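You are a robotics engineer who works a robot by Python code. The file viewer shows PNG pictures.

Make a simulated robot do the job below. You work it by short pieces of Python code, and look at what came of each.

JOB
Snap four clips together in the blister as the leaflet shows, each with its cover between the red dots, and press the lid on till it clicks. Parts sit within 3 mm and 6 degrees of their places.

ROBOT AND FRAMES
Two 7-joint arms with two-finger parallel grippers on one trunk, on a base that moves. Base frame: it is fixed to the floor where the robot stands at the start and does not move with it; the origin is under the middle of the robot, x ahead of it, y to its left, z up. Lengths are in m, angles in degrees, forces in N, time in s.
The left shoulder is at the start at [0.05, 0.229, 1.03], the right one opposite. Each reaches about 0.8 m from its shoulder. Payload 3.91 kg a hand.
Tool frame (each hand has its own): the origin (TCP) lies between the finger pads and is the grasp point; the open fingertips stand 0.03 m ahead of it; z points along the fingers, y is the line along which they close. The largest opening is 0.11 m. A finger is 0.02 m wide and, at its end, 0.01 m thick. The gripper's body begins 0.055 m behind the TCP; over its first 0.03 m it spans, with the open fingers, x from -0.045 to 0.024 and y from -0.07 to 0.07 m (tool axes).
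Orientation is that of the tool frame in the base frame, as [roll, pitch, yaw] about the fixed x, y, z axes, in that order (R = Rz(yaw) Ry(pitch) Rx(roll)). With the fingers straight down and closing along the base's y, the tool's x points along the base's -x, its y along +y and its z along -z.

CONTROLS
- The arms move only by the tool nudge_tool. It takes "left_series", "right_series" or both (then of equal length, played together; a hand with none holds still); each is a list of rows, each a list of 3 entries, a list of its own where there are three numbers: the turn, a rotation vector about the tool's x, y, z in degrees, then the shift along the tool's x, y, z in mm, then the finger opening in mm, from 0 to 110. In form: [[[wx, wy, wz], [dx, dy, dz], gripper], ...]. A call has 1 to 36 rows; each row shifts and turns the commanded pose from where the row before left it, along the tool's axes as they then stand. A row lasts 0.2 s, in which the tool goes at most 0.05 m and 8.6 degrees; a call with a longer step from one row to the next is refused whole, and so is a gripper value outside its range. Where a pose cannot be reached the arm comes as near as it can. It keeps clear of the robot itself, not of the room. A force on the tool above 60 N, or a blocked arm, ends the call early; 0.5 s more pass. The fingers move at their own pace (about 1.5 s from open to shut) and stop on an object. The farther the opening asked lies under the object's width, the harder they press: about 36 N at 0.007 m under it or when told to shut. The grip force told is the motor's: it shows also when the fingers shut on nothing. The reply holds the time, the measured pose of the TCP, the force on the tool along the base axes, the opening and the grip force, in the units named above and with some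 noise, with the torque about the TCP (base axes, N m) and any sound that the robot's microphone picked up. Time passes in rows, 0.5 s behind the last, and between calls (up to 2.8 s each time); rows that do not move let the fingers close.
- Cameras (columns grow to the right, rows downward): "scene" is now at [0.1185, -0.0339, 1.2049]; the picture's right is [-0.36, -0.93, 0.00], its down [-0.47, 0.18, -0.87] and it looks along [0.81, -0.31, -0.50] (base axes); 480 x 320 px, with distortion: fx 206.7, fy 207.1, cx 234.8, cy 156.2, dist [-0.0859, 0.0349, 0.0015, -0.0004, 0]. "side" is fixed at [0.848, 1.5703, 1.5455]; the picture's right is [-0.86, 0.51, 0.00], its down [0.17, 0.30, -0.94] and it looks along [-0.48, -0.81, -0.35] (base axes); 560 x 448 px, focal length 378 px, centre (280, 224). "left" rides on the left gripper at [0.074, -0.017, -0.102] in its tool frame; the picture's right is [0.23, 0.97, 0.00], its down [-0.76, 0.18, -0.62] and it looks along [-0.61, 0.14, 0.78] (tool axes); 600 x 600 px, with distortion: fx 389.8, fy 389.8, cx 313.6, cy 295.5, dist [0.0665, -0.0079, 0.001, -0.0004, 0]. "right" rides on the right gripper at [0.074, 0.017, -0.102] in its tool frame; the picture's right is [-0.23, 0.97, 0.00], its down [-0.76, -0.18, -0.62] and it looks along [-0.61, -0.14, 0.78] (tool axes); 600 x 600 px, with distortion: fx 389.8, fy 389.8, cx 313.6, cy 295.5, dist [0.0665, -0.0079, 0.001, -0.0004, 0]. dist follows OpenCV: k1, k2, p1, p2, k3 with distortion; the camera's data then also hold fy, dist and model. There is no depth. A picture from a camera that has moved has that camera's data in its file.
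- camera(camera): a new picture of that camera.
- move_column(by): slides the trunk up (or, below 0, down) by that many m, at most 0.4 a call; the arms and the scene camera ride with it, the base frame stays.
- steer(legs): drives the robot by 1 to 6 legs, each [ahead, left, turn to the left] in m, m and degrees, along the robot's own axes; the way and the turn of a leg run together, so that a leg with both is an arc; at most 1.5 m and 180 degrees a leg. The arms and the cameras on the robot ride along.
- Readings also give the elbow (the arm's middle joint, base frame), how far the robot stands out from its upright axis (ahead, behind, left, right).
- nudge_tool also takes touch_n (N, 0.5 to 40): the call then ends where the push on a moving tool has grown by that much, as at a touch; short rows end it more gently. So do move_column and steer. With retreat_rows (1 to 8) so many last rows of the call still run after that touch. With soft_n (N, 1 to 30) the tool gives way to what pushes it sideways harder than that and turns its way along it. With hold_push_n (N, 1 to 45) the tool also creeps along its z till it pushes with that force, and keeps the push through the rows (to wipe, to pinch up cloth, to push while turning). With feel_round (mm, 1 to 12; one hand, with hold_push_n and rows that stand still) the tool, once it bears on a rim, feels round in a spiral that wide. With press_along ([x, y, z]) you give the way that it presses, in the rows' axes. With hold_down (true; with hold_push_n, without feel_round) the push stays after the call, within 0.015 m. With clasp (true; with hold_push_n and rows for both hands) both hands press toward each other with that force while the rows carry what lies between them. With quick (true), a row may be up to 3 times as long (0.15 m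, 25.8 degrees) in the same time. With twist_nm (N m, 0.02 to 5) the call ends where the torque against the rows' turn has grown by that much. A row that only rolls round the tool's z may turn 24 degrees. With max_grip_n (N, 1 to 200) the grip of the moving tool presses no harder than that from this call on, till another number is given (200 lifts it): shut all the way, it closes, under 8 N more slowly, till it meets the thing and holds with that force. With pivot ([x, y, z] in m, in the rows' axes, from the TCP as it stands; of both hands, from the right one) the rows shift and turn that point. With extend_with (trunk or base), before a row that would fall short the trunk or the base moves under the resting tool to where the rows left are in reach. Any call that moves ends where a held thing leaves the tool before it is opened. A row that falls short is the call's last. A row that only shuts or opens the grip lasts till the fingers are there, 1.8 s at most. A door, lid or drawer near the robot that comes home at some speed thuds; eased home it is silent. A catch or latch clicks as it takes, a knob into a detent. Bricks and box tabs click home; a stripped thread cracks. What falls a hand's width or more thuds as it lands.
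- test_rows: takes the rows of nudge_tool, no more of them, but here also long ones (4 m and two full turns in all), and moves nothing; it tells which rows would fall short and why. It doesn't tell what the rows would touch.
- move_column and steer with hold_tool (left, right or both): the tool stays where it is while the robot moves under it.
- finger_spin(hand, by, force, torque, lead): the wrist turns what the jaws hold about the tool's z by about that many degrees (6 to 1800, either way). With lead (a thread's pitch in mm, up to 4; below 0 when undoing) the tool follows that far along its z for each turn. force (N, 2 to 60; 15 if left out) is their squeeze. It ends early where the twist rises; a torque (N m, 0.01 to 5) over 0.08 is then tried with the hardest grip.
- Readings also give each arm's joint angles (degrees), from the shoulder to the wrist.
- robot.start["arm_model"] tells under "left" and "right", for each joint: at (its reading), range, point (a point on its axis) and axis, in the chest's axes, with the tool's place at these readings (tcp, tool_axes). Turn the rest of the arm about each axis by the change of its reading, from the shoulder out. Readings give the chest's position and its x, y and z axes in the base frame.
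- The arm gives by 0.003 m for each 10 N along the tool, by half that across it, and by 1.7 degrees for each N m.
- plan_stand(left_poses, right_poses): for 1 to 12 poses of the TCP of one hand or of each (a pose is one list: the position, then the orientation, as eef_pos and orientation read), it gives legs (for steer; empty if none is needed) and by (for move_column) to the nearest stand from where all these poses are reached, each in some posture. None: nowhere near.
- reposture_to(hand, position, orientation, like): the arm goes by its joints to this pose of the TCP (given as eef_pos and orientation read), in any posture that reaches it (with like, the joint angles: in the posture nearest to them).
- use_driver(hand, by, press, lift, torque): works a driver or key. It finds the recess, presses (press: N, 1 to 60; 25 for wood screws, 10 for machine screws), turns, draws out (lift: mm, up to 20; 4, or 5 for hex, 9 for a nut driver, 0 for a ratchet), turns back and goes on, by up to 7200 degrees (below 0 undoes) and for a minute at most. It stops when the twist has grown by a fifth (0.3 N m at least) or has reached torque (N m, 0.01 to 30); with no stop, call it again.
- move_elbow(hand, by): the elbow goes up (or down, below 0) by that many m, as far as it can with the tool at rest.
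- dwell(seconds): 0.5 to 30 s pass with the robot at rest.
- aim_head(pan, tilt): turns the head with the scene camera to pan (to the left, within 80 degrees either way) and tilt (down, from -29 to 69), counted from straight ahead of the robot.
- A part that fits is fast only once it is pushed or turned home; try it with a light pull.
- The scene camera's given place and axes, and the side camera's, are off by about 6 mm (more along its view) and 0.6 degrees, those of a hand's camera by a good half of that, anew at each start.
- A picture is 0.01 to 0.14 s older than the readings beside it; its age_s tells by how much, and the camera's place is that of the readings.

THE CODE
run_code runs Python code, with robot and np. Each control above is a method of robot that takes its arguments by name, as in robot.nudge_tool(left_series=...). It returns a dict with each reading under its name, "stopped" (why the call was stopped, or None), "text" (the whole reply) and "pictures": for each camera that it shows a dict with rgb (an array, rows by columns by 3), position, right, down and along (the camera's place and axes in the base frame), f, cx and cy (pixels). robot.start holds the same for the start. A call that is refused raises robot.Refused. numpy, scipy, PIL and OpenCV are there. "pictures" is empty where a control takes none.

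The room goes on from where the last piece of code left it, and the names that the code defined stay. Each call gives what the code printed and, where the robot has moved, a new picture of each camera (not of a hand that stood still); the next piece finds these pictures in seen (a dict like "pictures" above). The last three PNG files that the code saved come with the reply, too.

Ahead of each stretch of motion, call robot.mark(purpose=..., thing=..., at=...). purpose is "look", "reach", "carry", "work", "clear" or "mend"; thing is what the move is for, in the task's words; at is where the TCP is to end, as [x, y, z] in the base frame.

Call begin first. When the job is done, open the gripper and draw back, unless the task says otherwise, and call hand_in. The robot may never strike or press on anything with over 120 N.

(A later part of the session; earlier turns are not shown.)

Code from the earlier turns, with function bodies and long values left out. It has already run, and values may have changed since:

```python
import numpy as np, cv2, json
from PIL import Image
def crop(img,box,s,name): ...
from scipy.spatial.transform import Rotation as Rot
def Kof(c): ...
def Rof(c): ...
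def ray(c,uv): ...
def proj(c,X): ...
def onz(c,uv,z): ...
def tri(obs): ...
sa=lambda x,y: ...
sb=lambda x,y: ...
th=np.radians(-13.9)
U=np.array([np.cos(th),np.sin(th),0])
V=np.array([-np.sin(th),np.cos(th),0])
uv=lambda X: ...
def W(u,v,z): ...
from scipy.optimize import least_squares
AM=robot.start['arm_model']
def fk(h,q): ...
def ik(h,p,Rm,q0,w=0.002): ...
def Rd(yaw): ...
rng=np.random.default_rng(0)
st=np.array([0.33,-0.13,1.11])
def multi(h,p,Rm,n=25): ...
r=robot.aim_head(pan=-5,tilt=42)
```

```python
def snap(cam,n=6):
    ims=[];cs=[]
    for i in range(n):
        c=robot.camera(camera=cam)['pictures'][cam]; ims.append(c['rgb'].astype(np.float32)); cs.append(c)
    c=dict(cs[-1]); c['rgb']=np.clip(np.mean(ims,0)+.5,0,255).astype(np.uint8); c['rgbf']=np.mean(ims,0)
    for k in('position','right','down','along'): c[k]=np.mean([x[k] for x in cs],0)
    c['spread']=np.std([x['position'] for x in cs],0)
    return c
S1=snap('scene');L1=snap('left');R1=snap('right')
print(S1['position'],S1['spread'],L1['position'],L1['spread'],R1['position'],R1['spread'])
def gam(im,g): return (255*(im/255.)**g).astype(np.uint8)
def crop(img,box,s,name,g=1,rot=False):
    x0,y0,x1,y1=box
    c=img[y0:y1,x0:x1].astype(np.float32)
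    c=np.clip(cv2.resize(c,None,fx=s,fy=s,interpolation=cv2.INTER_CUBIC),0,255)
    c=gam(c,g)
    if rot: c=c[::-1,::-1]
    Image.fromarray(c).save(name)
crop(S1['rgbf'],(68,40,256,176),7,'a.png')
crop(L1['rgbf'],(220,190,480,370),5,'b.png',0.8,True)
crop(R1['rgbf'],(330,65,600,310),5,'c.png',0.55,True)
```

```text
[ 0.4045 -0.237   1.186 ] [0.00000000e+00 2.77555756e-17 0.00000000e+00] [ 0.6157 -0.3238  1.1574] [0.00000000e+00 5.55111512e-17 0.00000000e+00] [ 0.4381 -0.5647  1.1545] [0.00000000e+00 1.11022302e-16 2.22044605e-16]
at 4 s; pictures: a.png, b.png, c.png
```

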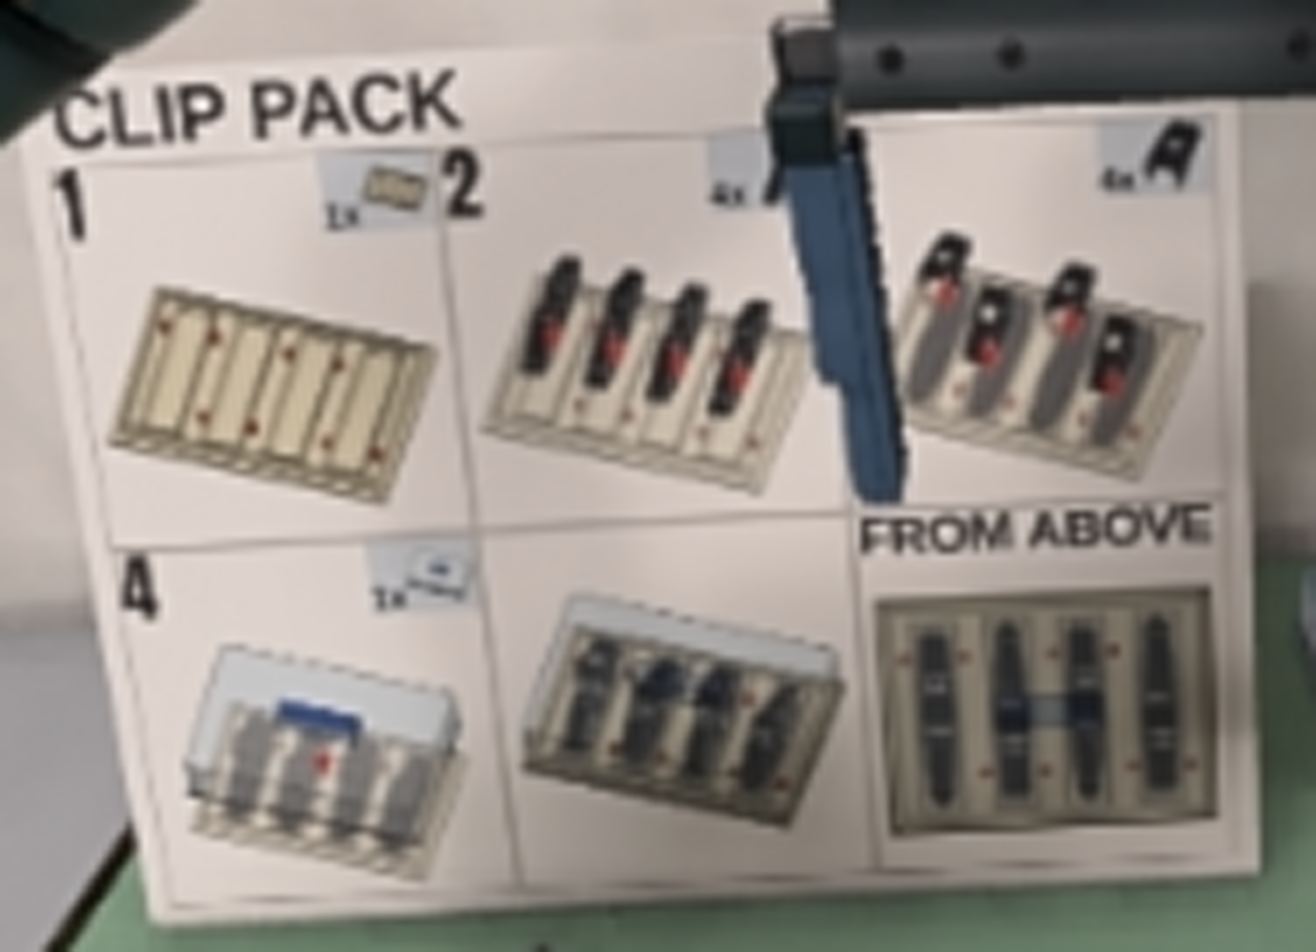

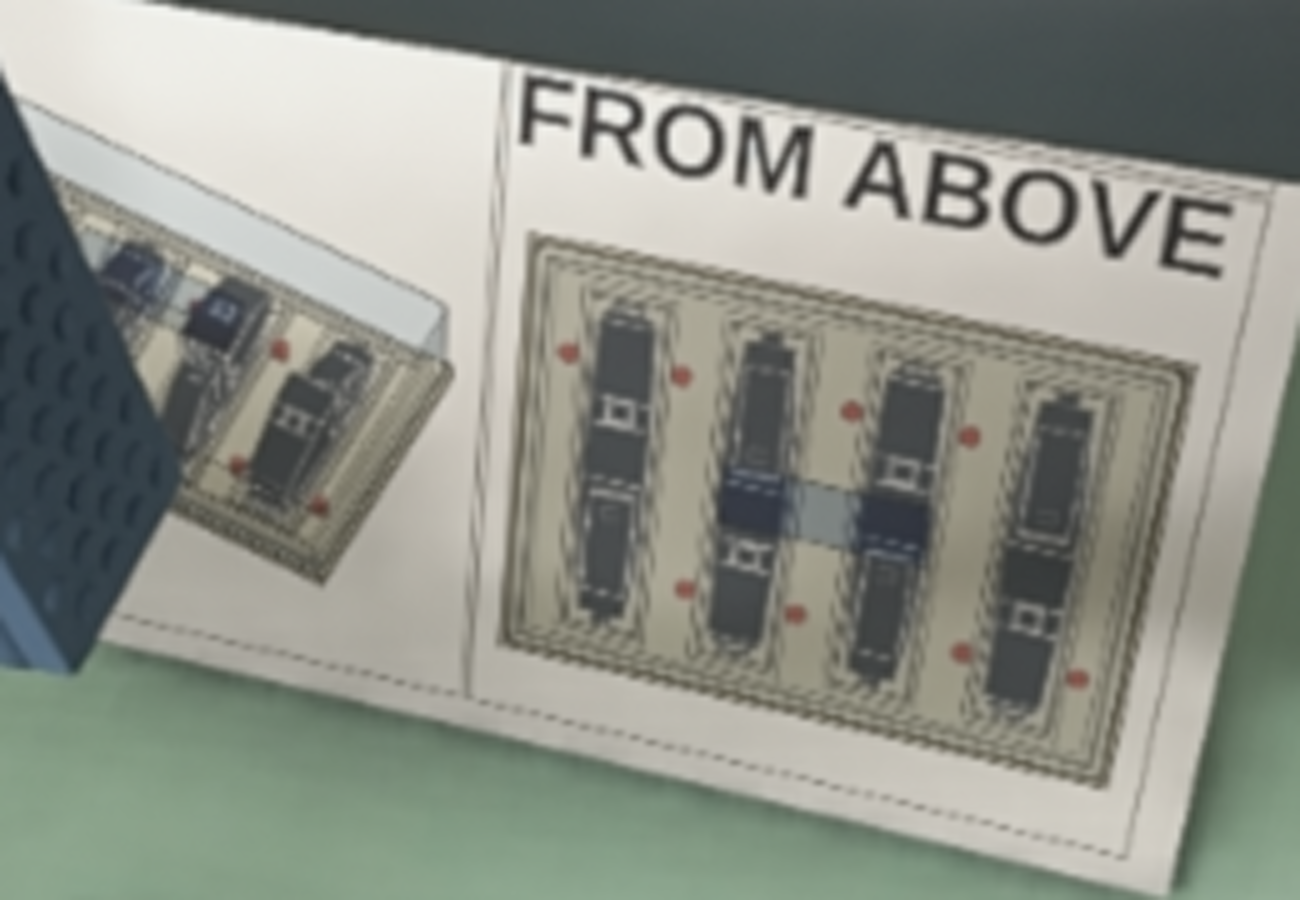

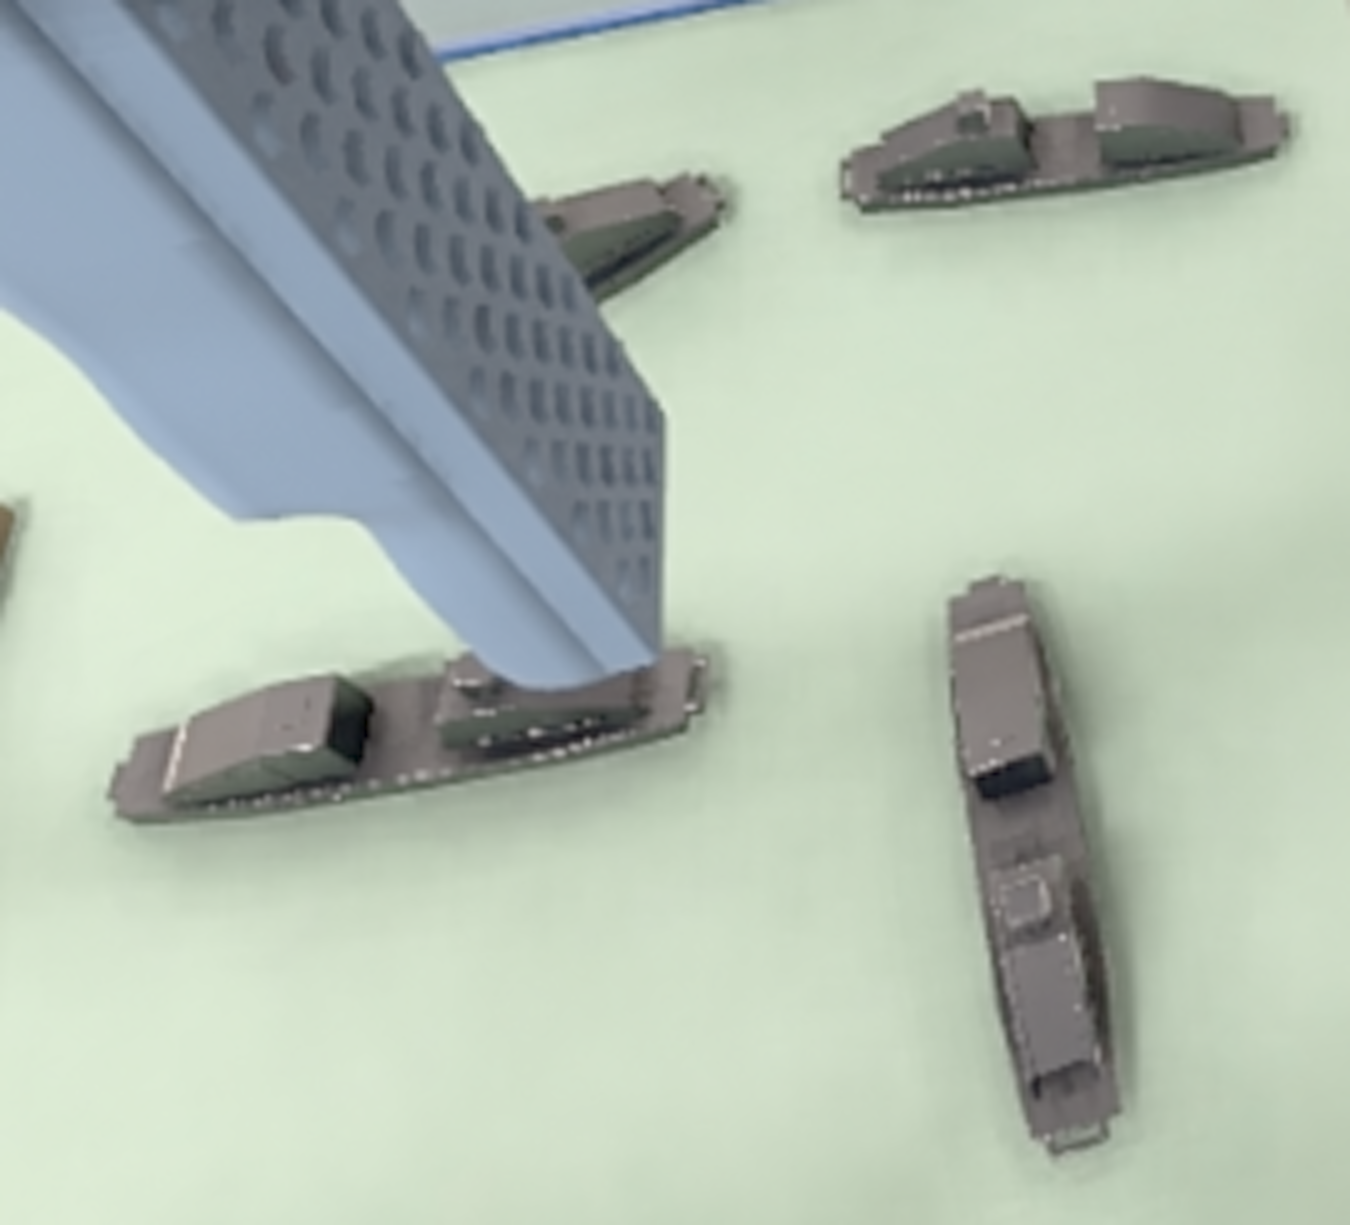

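```python
crop(L1['rgbf'],(210,0,600,240),3.5,'a.png',1,True)
crop(L1['rgbf'],(0,0,210,330),4,'b.png',0.55,True)
crop(S1['rgbf'],(50,110,380,260),4.5,'c.png',0.7)
```

```text
at 4 s; pictures: a.png, b.png, c.png
```

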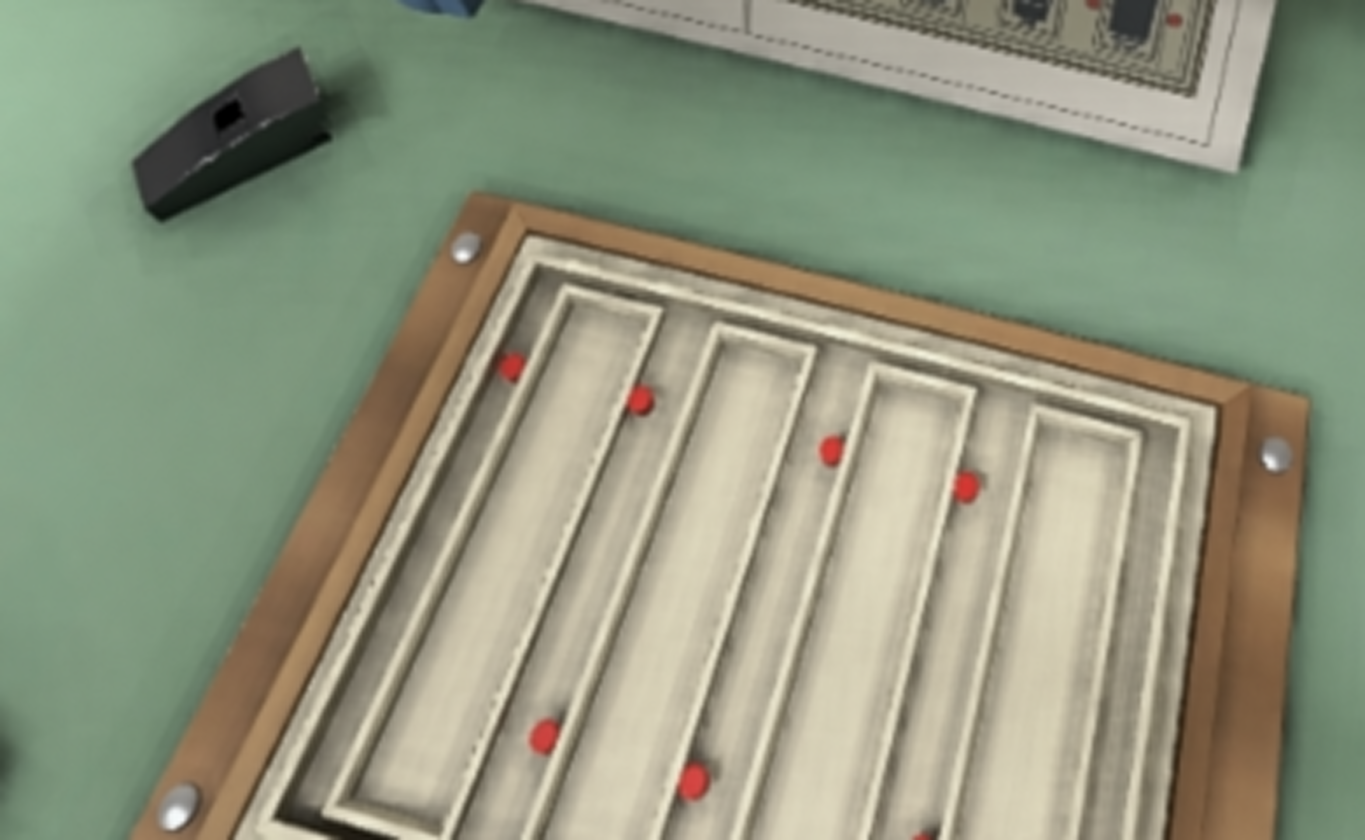

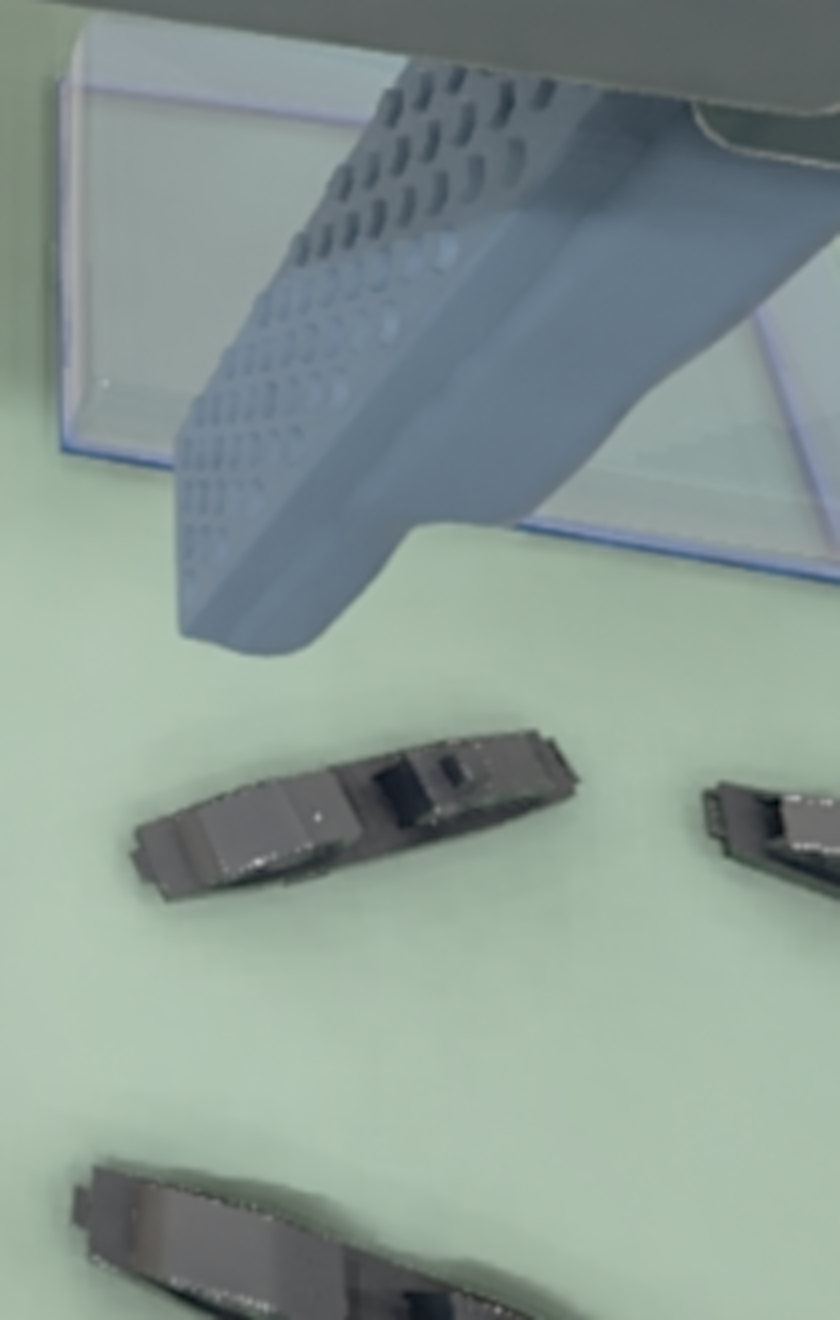

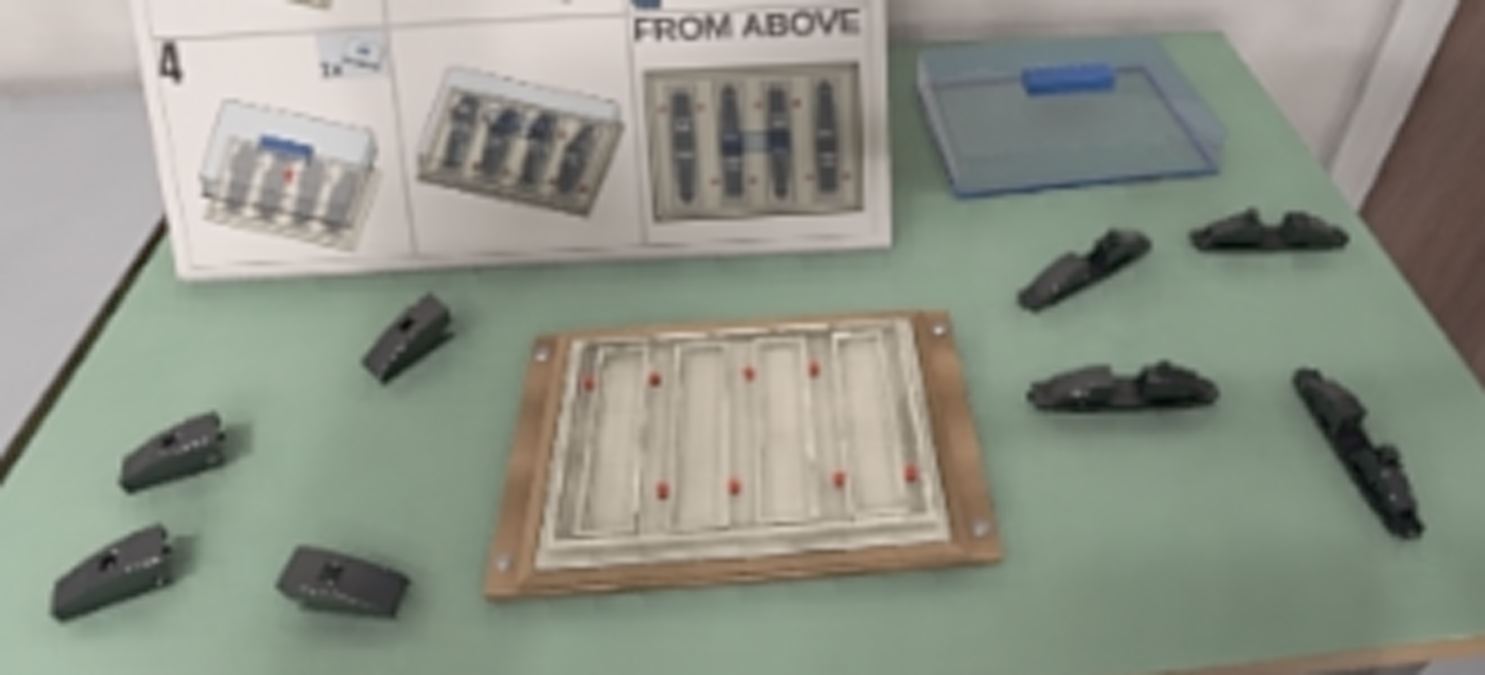

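```python
def ortho(c,u0,u1,v0,v1,z,ppm=6,g=1,grid=10,name=None,pts=None):
    # picture: up = +u, left = +v ; all in m
    H=int(round((u1-u0)*1000*ppm));Wd=int(round((v1-v0)*1000*ppm))
    uu=u1-(np.arange(H)+.5)/ppm/1000; vv=v1-(np.arange(Wd)+.5)/ppm/1000
    UU,VV=np.meshgrid(uu,vv,indexing='ij')
    X=UU[...,None]*U+VV[...,None]*V+np.array([0,0,z])
    p=fproj(c,X.reshape(-1,3)).reshape(H,Wd,2).astype(np.float32)
    im=cv2.remap(c.get('rgbf',c['rgb']).astype(np.float32),p[...,0],p[...,1],cv2.INTER_CUBIC)
    im=np.ascontiguousarray(gam(np.clip(im,0,255),g))
    if grid:
        ov=im.copy()
        for a in range(int(np.ceil(u0*1000/grid)),int(u1*1000/grid)+1):
            y=int(round((u1*1000-a*grid)*ppm-.5)); cv2.line(ov,(0,y),(Wd,y),(0,120,255),1); cv2.putText(im,str(a*grid),(2,y-2),0,0.42,(255,0,0),1); cv2.putText(ov,str(a*grid),(2,y-2),0,0.42,(255,0,0),1)
        for a in range(int(np.ceil(v0*1000/grid)),int(np.floor(v1*1000/grid))+1):
            x=int(round((v1*1000-a*grid)*ppm-.5)); cv2.line(ov,(x,0),(x,H),(0,120,255),1); cv2.putText(im,str(a*grid),(x+2,12),0,0.42,(255,0,0),1); cv2.putText(ov,str(a*grid),(x+2,12),0,0.42,(255,0,0),1)
        im=cv2.addWeighted(im,0.7,ov,0.3,0)
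    if name: Image.fromarray(im).save(name)
    return im
def fproj(c,X):
    K,d=Kof(c)
    Xc=(np.array(X,float).reshape(-1,3)-c['position'])@Rof(c)
    x=Xc[:,0]/Xc[:,2];y=Xc[:,1]/Xc[:,2];r2=x*x+y*y
    k=1+d[0]*r2+d[1]*r2*r2+d[4]*r2**3
    xd=x*k+2*d[2]*x*y+d[3]*(r2+2*x*x); yd=y*k+d[2]*(r2+2*y*y)+2*d[3]*x*y
    return np.c_[K[0,0]*xd+K[0,2],K[1,1]*yd+K[1,2]]
ortho(L1,0.63,0.80,-0.24,0.02,0.812,5,name='a.png')
ortho(R1,0.60,0.86,-0.50,-0.23,0.803,4.5,g=0.55,name='b.png')
ortho(S1,0.60,0.86,-0.50,0.22,0.806,2,g=0.7,grid=20,name='c.png');
```

```text
at 4 s; pictures: a.png, b.png, c.png
```

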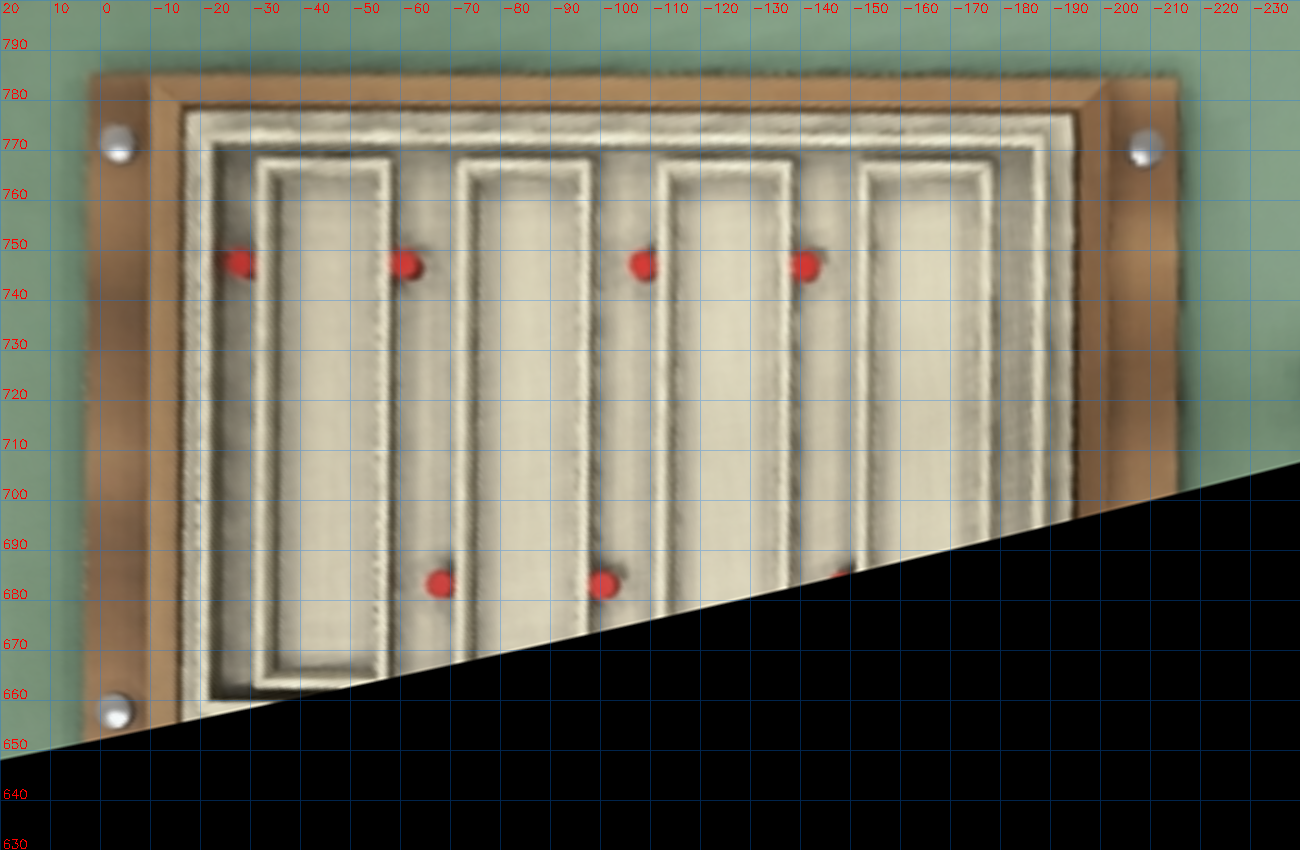

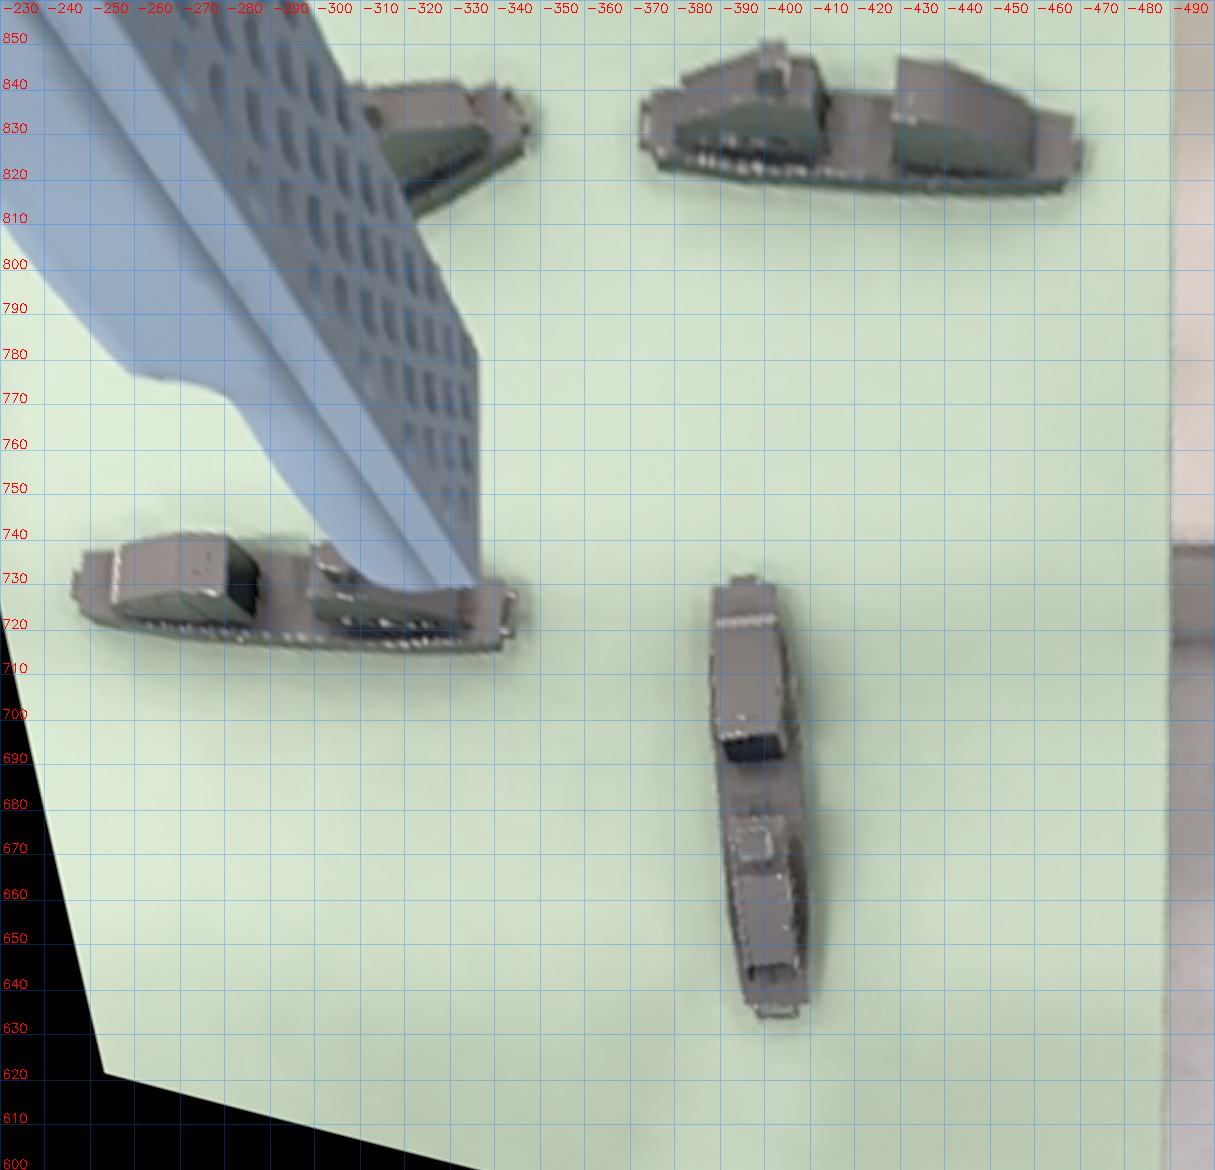

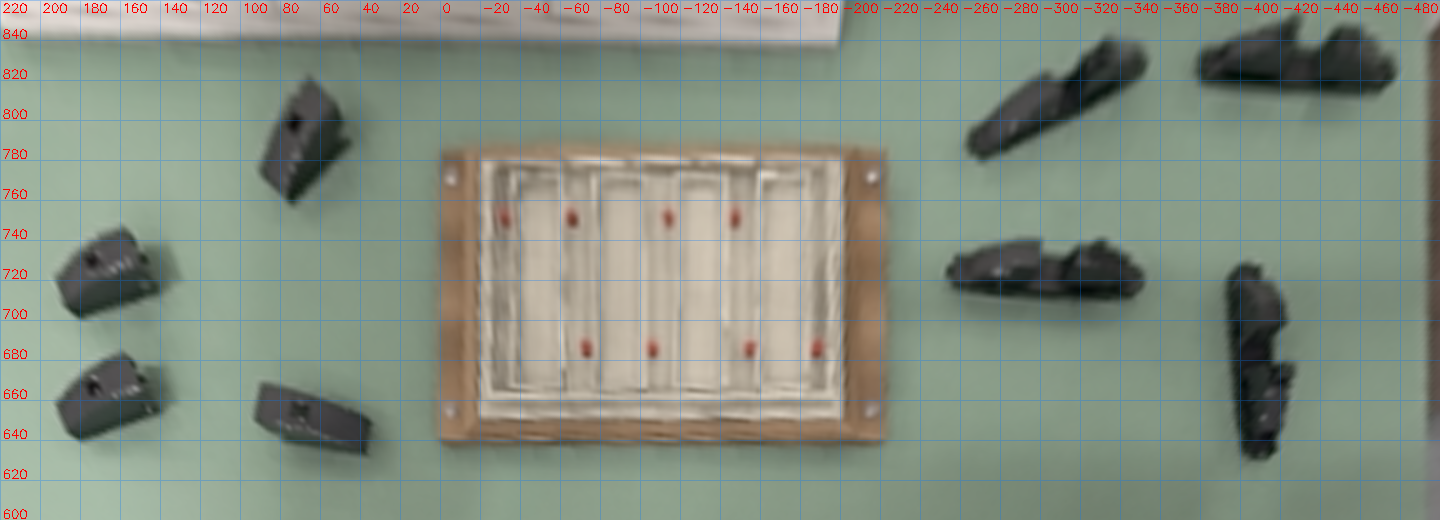

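```python
LOG=[]
robot.mark(purpose="reach",thing="clip bodies",at=[0.506,-0.596,1.132])
r=robot.move_column(by=0.08); last=r
print(r['text'])
S2=snap('scene');L2=snap('left');R2=snap('right')
crop(L2['rgbf'],(220,170,600,400),3.5,'a.png',0.8,True)
crop(S2['rgbf'],(68,60,256,196),7,'b.png')
```

```text
clock: 5.2
left_eef_pos: [0.692, -0.3231, 1.1352]
left_orientation: [179.9, 0.0, 166.5]
left_force: [-0.4, 0.4, -0.1]
left_wrist_torque: [-0.02, -0.02, -0.01]
left_opening: 0.1098
left_gripper_force: 0.1
left_joint angles: [104.4, 4.9, -67.8, 79.4, 101.0, -115.2, 79.8]
left_elbow: [0.6843, -0.0512, 1.1919]
right_eef_pos: [0.506, -0.5968, 1.1307]
right_orientation: [-180.0, -0.2, 166.3]
right_force: [-0.9, 0.2, 0.5]
right_wrist_torque: [-0.03, -0.02, 0.03]
right_opening: 0.1103
right_gripper_force: 0.0
right_joint angles: [1.2, 114.9, 29.2, 119.0, -52.8, 101.5, -140.8]
right_elbow: [0.2382, -0.7087, 1.2493]
trunk travel left (down, up): [-0.33, 0.173]
robot x, y, heading: [0.2924, -0.199, -13.8]
stands out: [0.461, 0.295, 0.303, 0.579]
chest position: [0.2926, -0.2022, 1.1094]
chest axes: [[0.9721, -0.2345, -0.0002], [0.2345, 0.9721, 0.0001], [0.0002, -0.0001, 1.0]]
head pan, tilt: [-5.1, 41.9]
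at 5 s; pictures: scene, right, left, side, a.png, b.png
```

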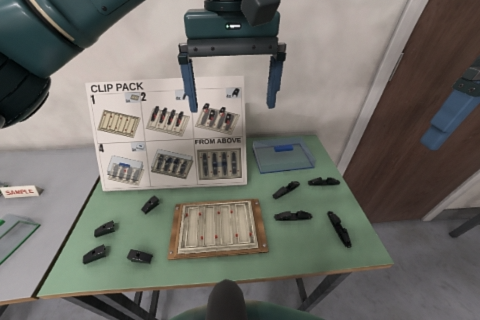

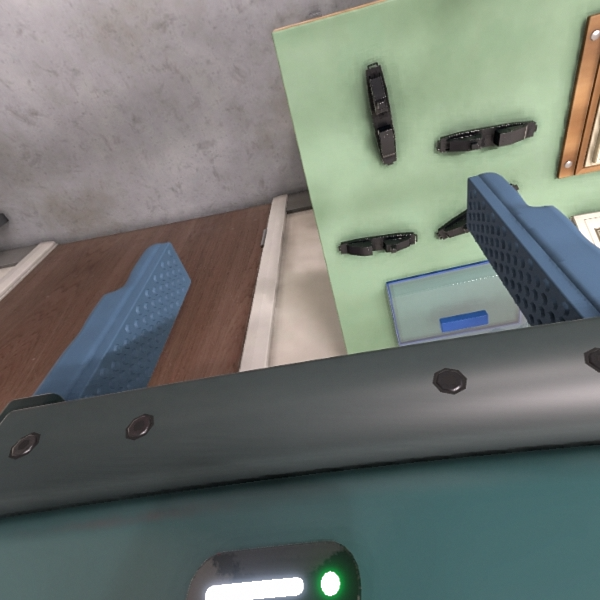

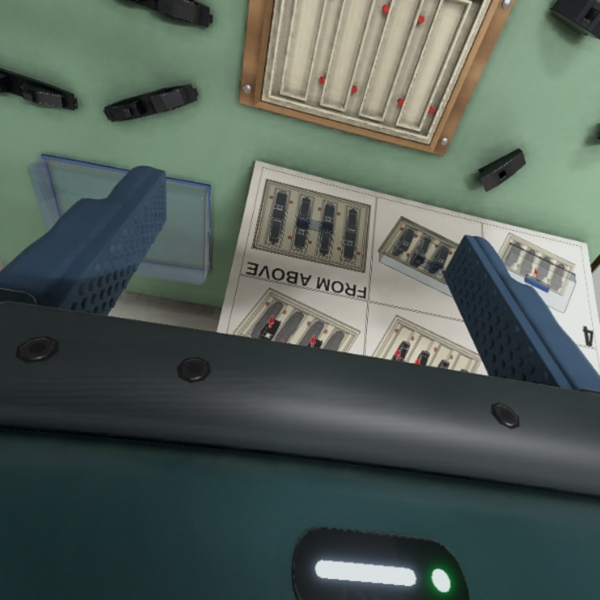

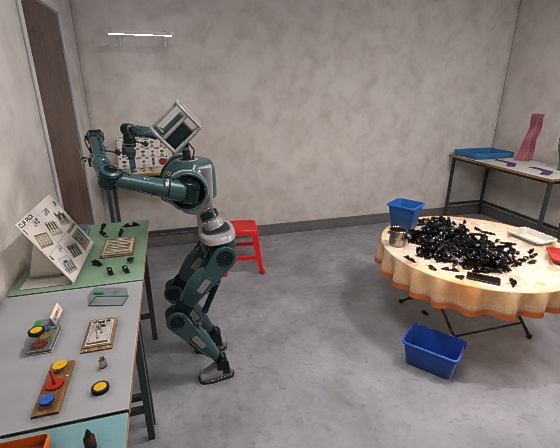

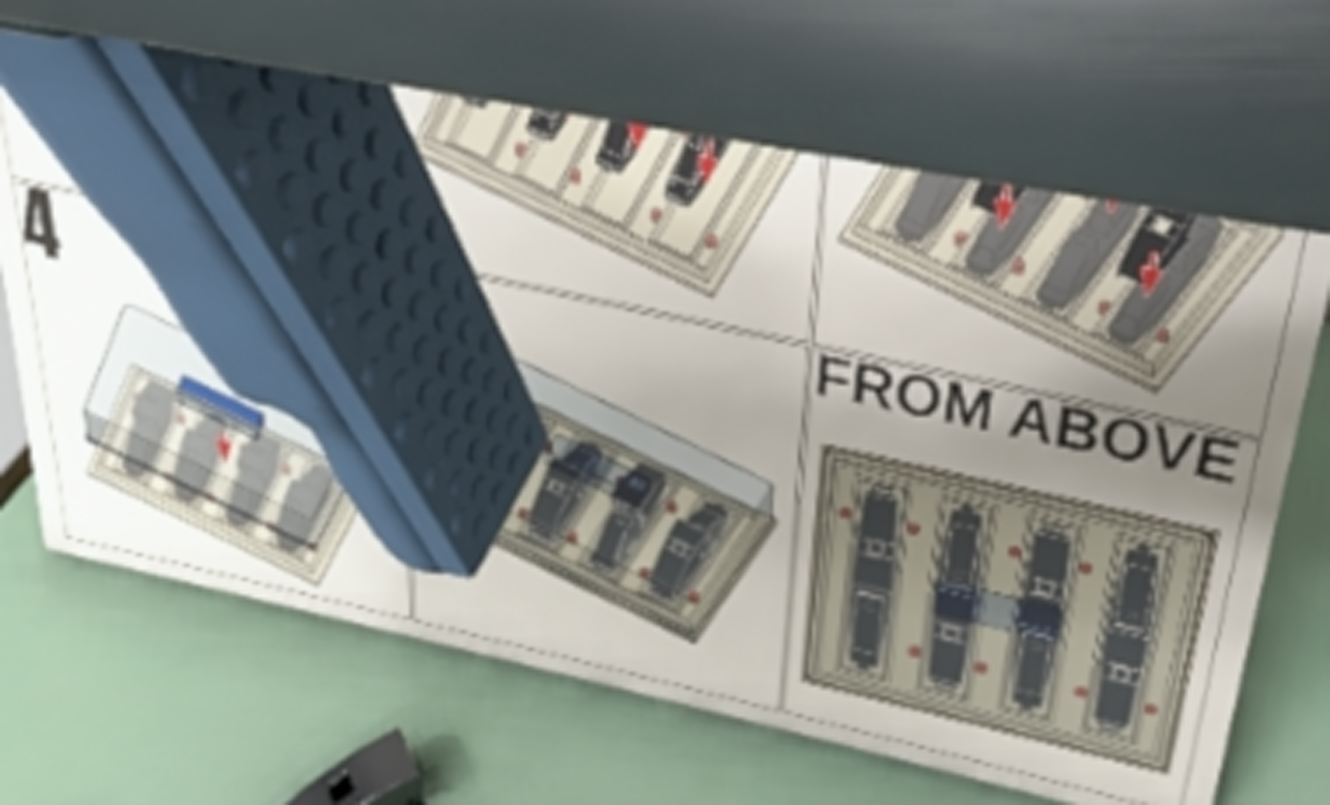

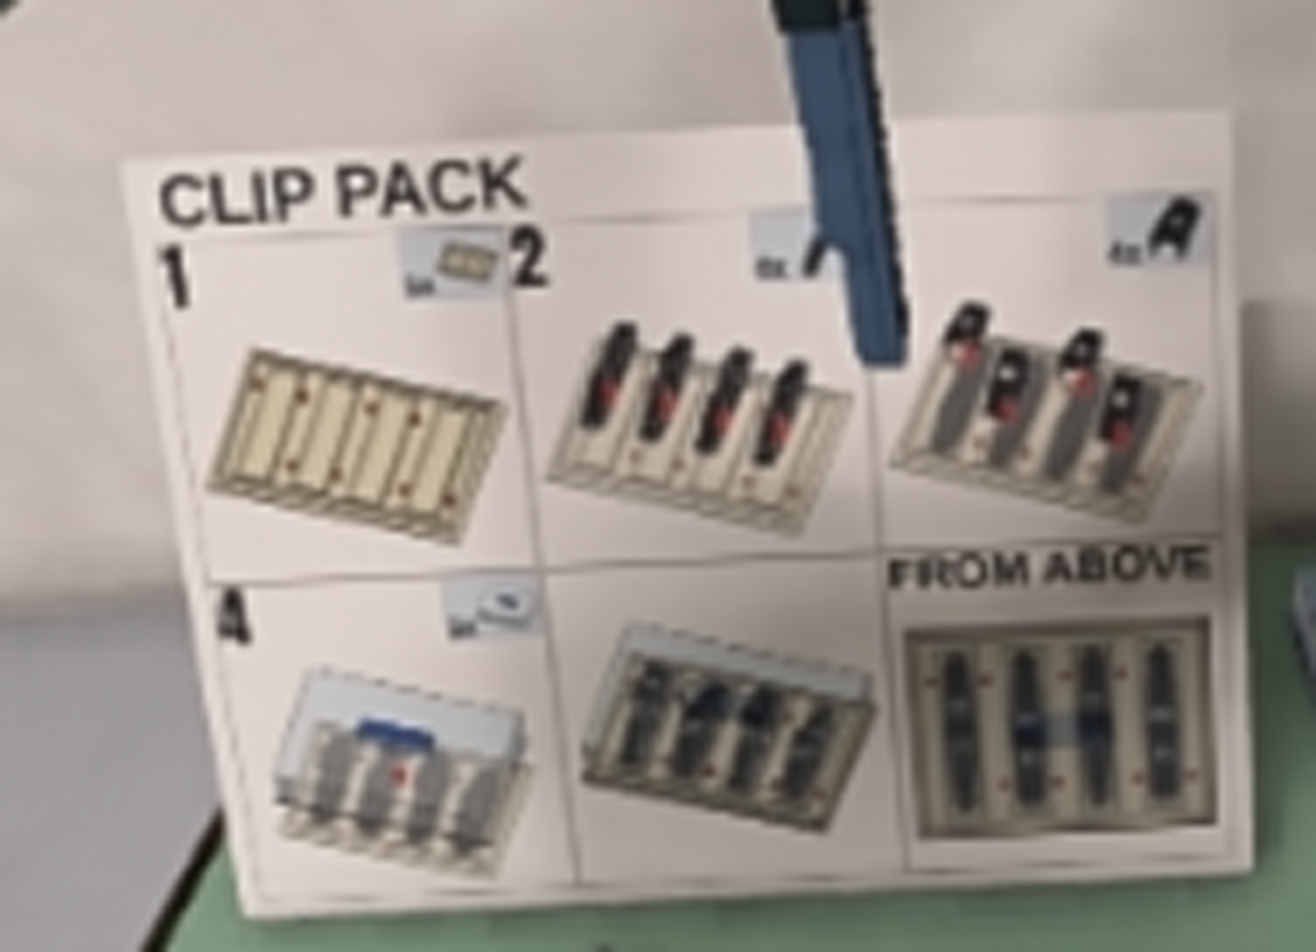

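```python
for a,b in((S1,S2),(L1,L2),(R1,R2)): print(b['position']-a['position'], np.degrees(Rot.from_matrix(Rof(b)@Rof(a).T).as_rotvec()).round(3))
for i in range(3):
    x=robot.camera(camera='right'); print({k:v for k,v in x.items() if k not in('pictures','text')}, x['pictures']['right']['position'],x['pictures']['right']['age_s'])
print(x['text'])
def Rt(psi): return Rd(psi+np.degrees(th))   # psi: heading of tool x in the table frame
def cur(r,h): return np.array(r[h+'_eef_pos']),Rot.from_euler('xyz',r[h+'_orientation'],degrees=True).as_matrix()
CMD={'left':[np.array([0.6912,-0.3243,1.1355]),Rd(166.45),110.],'right':[np.array([0.506,-0.5965,1.1315]),Rd(166.35),110.]}
def one_row(h,p,Rm,g):
    p0,R0,_=CMD[h]
    return [list(np.degrees(Rot.from_matrix(R0.T@Rm).as_rotvec())),list(R0.T@(p-p0)*1000),g]
t=robot.test_rows(right_series=[one_row('right',W(0.70,-0.40,0.90),Rt(184.7),40)])
print(t['text'])
CMD2=dict(CMD)
t=robot.test_rows(left_series=[one_row('left',W(0.66,0.13,1.0),Rt(180),40)])
print(t['text'])
ch=np.array([0.2925,-0.2015,1.11]);Rc=Rot.from_euler('z',-13.56,degrees=True).as_matrix()
def ikw(h,p,Rm,q0): return ik(h,Rc.T@(p-ch),Rc.T@Rm,np.array(q0,float))
print(ikw('right',W(0.70,-0.40,0.90),Rt(184.7),[81,47,-96,117,78,-81,60]))
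print(ikw('right',W(0.70,-0.40,0.90),Rt(184.7),[81,47,-96,117,-100,81,-120]))
```

```text
[ 2.00e-04 -1.00e-04  7.97e-02] [0.006 0.016 0.008]
[ 0.001  -0.0003  0.0803] [-0.12   0.057  0.126]
[0.0004 0.0001 0.0781] [-0.014  0.005 -0.01 ]
{'stopped': None, 'taken': ''} [ 0.4385 -0.5646  1.2326] 0.122
{'stopped': None, 'taken': ''} [ 0.4385 -0.5646  1.2326] 0.122
{'stopped': None, 'taken': ''} [ 0.4385 -0.5646  1.2326] 0.122
taken
every row is in reach
every row is in reach
(array([ 88.,  69., -92., 124.,  87., -87.,  51.]), np.float64(0.0), np.float64(0.0), array([ 0.18, -0.51, -0.01]))
(array([  90.,   69.,  -94.,  124.,  -92.,   87., -129.]), np.float64(0.0), np.float64(0.0), array([ 0.18, -0.51, -0.  ]))
at 5 s; pictures: scene, side
```

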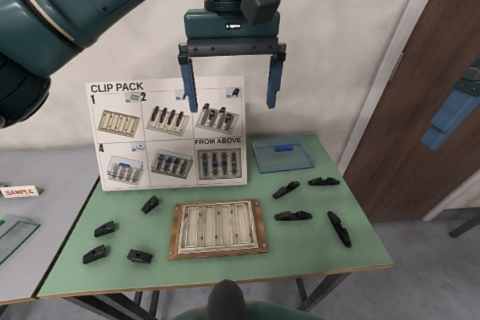

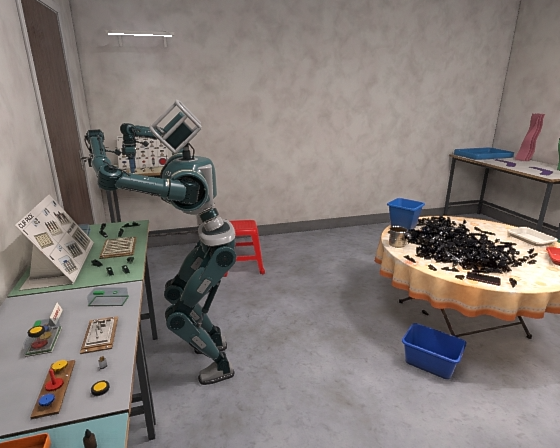

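```python
def long_rows(h,poses,g=40):
    p0,R0,_=CMD[h];rows=[]
    for p,Rm in poses:
        rows.append([list(np.degrees(Rot.from_matrix(R0.T@Rm).as_rotvec())),list(R0.T@(p-p0)*1000),g]);p0,R0=p,Rm
    return rows
seq=[(W(0.70,-0.40,0.84),Rt(184.7)),(W(0.737,-0.085,0.88),Rt(180)),(W(0.80,-0.285,0.84),Rt(118)),(W(0.693,-0.045,0.88),Rt(180)),(W(0.725,-0.275,0.84),Rt(266)),(W(0.737,-0.165,0.88),Rt(180)),(W(0.826,-0.443,0.84),Rt(265)),(W(0.693,-0.125,0.88),Rt(180)),(W(0.95,-0.34,0.87),Rt(270))]
print(robot.test_rows(right_series=long_rows('right',seq))['text'])
for p,Rm in seq: print(ikw('right',p,Rm,[81,47,-96,117,78,-81,60]))
```

```text
right hand would fall short: row 2, 3, 4, 5, 6, 7, 8, 9 (row 2: joint 1, 2 at its end (1 is at the shoulder); short by 0.183 m and 3.0 degrees; another posture of the arm reaches the last pose; with extend_with the robot looks for a place from which the rows are in reach)
(array([ 74.,  68., -88., 122.,  78., -82.,  51.]), np.float64(0.0), np.float64(0.0), array([ 0.18, -0.51, -0.04]))
(array([ 92.,   9., -99.,  94.,  91., -81.,  85.]), np.float64(0.0), np.float64(0.0), array([ 0.36, -0.26,  0.01]))
(array([ 83.,  39., -95.,  98.,  83., -82., 122.]), np.float64(0.0), np.float64(0.0), array([ 0.3 , -0.41, -0.03]))
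(array([ 92.,   2., -99.,  96.,  91., -81.,  94.]), np.float64(0.0), np.float64(0.0), array([ 0.36, -0.22,  0.01]))
(array([ 83.,  44., -98., 116.,  80., -81., -13.]), np.float64(0.0), np.float64(0.0), array([ 0.29, -0.43, -0.03]))
(array([  92.,   23., -100.,  105.,   90.,  -81.,   82.]), np.float64(0.0), np.float64(0.0), array([ 0.34, -0.33,  0.01]))
(array([ 79.,  56., -89.,  90.,  84., -82., -50.]), np.float64(0.0), np.float64(0.0), array([ 0.24, -0.47, -0.04]))
(array([  93.,   16., -101.,  109.,   90.,  -80.,   93.]), np.float64(0.0), np.float64(0.0), array([ 0.35, -0.3 ,  0.01]))
(array([ 85.,  24., -90.,  51.,  87., -86., -63.]), np.float64(0.0), np.float64(0.0), array([ 0.34, -0.34, -0.03]))
at 5 s; pictures: scene, side
```

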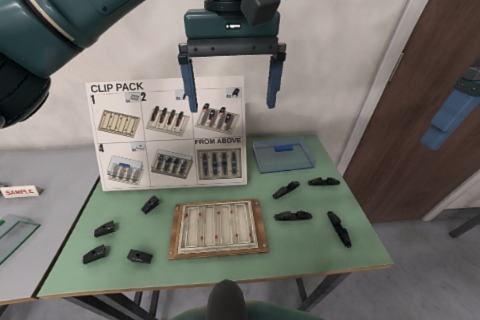

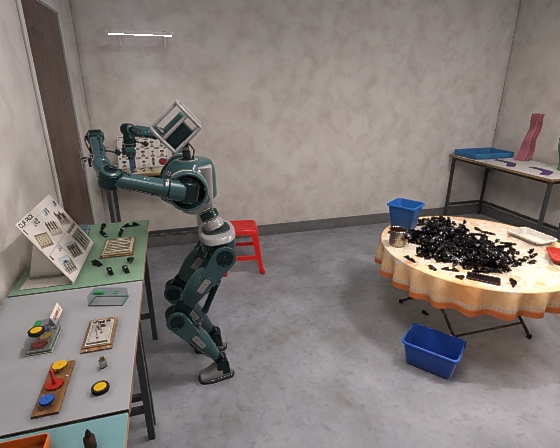

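```python
from scipy.interpolate import PchipInterpolator
def psi_of(Rm): return (np.degrees(np.arctan2(Rm[1,0],Rm[0,0])-th))%360
def T2(X): return np.array([X@U,X@V,X[2]])*1000
def Wm(p): return W(*(np.array(p,float)/1000))
PSI={'left':psi_of(CMD['left'][1]),'right':psi_of(CMD['right'][1])}
def plan(h,wps,vmax=42,wmax=8.2,rad=25,n=None):
    """wps: list of (u,v,z mm, psi deg, opening mm); corners are rounded, speed eased in and out"""
    p0,R0,g0=CMD[h]
    Q=np.array([list(T2(p0))+[PSI[h],g0]]+[list(w) for w in wps],float)
    seg=np.maximum(np.linalg.norm(np.diff(Q[:,:3],axis=0),axis=1),np.abs(np.diff(Q[:,3]))*vmax/wmax)
    seg=np.maximum(seg,1e-3); s=np.r_[0,np.cumsum(seg)]
    ss=np.linspace(0,s[-1],2000)
    D=np.array([np.interp(ss,s,Q[:,i]) for i in range(5)]).T
    for k in range(1,len(Q)-1):
        r_=min(rad,seg[k-1]*.5,seg[k]*.5)
        A=np.array([np.interp(s[k]-r_,s,Q[:,i]) for i in range(5)]);B=np.array([np.interp(s[k]+r_,s,Q[:,i]) for i in range(5)])
        m=(ss>=s[k]-r_)&(ss<=s[k]+r_);t=((ss[m]-s[k]+r_)/(2*r_))[:,None]
        D[m]=(1-t)**2*A+2*t*(1-t)*Q[k]+t*t*B
    def prof(N):
        w=np.array([min(1,(i+1)/2.5,(N-i)/3.0) for i in range(N)]); return w/w.sum()
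    N=n or 1
    while not n and prof(N).max()*s[-1]>vmax: N+=1
    sk=np.cumsum(prof(N))*s[-1]
    out=np.array([np.interp(sk,ss,D[:,i]) for i in range(5)]).T
    return out
TILT={'left':np.eye(3),'right':np.eye(3)}
def to_rows(h,traj):
    p0,R0,_=CMD[h];rows=[]
    for q in traj:
        p=Wm(q[:3]);Rm=Rt(q[3])@TILT[h]
        rows.append([[round(float(x),4) for x in np.degrees(Rot.from_matrix(R0.T@Rm).as_rotvec())],[round(float(x),4) for x in R0.T@(p-p0)*1000],round(float(np.clip(q[4],0,110)),2)]);p0,R0=p,Rm
    return rows
def show(r,h):
    p,Rm=cur(r,h)
    tl=np.degrees(Rot.from_matrix(Rt(psi_of(Rm)).T@Rm).as_rotvec())
    F=np.array(r[h+'_force']);
    print(h,'t',r['clock'],'pos',T2(p).round(1),'psi',round(psi_of(Rm),2),'tilt',tl[:2].round(2),'| cmd',T2(CMD[h][0]).round(1),round(PSI[h],2),'| F',(T2(F)/1000).round(1),'M',(T2(np.array(r[h+'_wrist_torque']))/1000).round(2),'open',round(r[h+'_opening']*1000,1),'grip',r[h+'_gripper_force'],'q',r[h+'_joint angles'],'stopped:',r['stopped'])
    std={'clock','trunk travel left (down, up)','robot x, y, heading','stands out','chest position','chest axes','head pan, tilt'}
    for ln in r['text'].split('\n'):
        k=ln.split(':')[0]
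        if k in std or any(k==a+b for a in('left_','right_') for b in('eef_pos','orientation','force','wrist_torque','opening','gripper_force','joint angles','elbow')): continue
        print('   >>',ln)
def run(trajs,**kw):
    global last
    a={h+'_series':to_rows(h,t) for h,t in trajs.items()}
    r=robot.nudge_tool(**a,**kw); last=r
    for h,t in trajs.items():
        q=t[-1]; CMD[h]=[Wm(q[:3]),Rt(q[3])@TILT[h],q[4]]; PSI[h]=q[3]
        if r['stopped'] or 'hold_push_n' in kw or 'soft_n' in kw:
            p,Rm=cur(r,h); CMD[h][0]=p
        show(r,h)
    LOG.append(r)
    return r
def go(h,wps,**kw):
    pk={k:kw.pop(k) for k in('vmax','wmax','rad','n') if k in kw}
    return run({h:plan(h,wps,**pk)},**kw)
VIEWS=[]
def look(h,n=5,tag=''):
    c=snap(h,n); c['h']=h; c['cmd']=(CMD[h][0].copy(),CMD[h][1].copy()); c['read']=cur(last,h); c['open']=last[h+'_opening']; c['tag']=tag
    VIEWS.append(c); return c
tr=plan('left',[(718,166,905,112,42)])
print(len(tr),robot.test_rows(left_series=to_rows('left',tr))['text'])
robot.mark(purpose="reach",thing="first clip cover",at=list(Wm((718,166,905))))
r=run({'left':tr})
L3=look('left',tag='hover c3')
print(r['chest position'])
```

```text
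12 every row is in reach
left t 8.3 pos [716.  167.  903.7] psi 111.7 tilt [0.1 0.1] | cmd [718. 166. 905.] 112.0 | F [ 0.1 -1.   0.2] M [-0.04 -0.02  0.  ] open 42.5 grip 0.0 q [85.9, 68.5, -89.0, 119.6, 87.3, -88.5, -17.4] stopped: None
   >> left joints allow a turn about the tool's z of: [150.0, -190.0]
[0.2921, -0.2015, 1.1129]
at 8 s; pictures: scene, left, side
```

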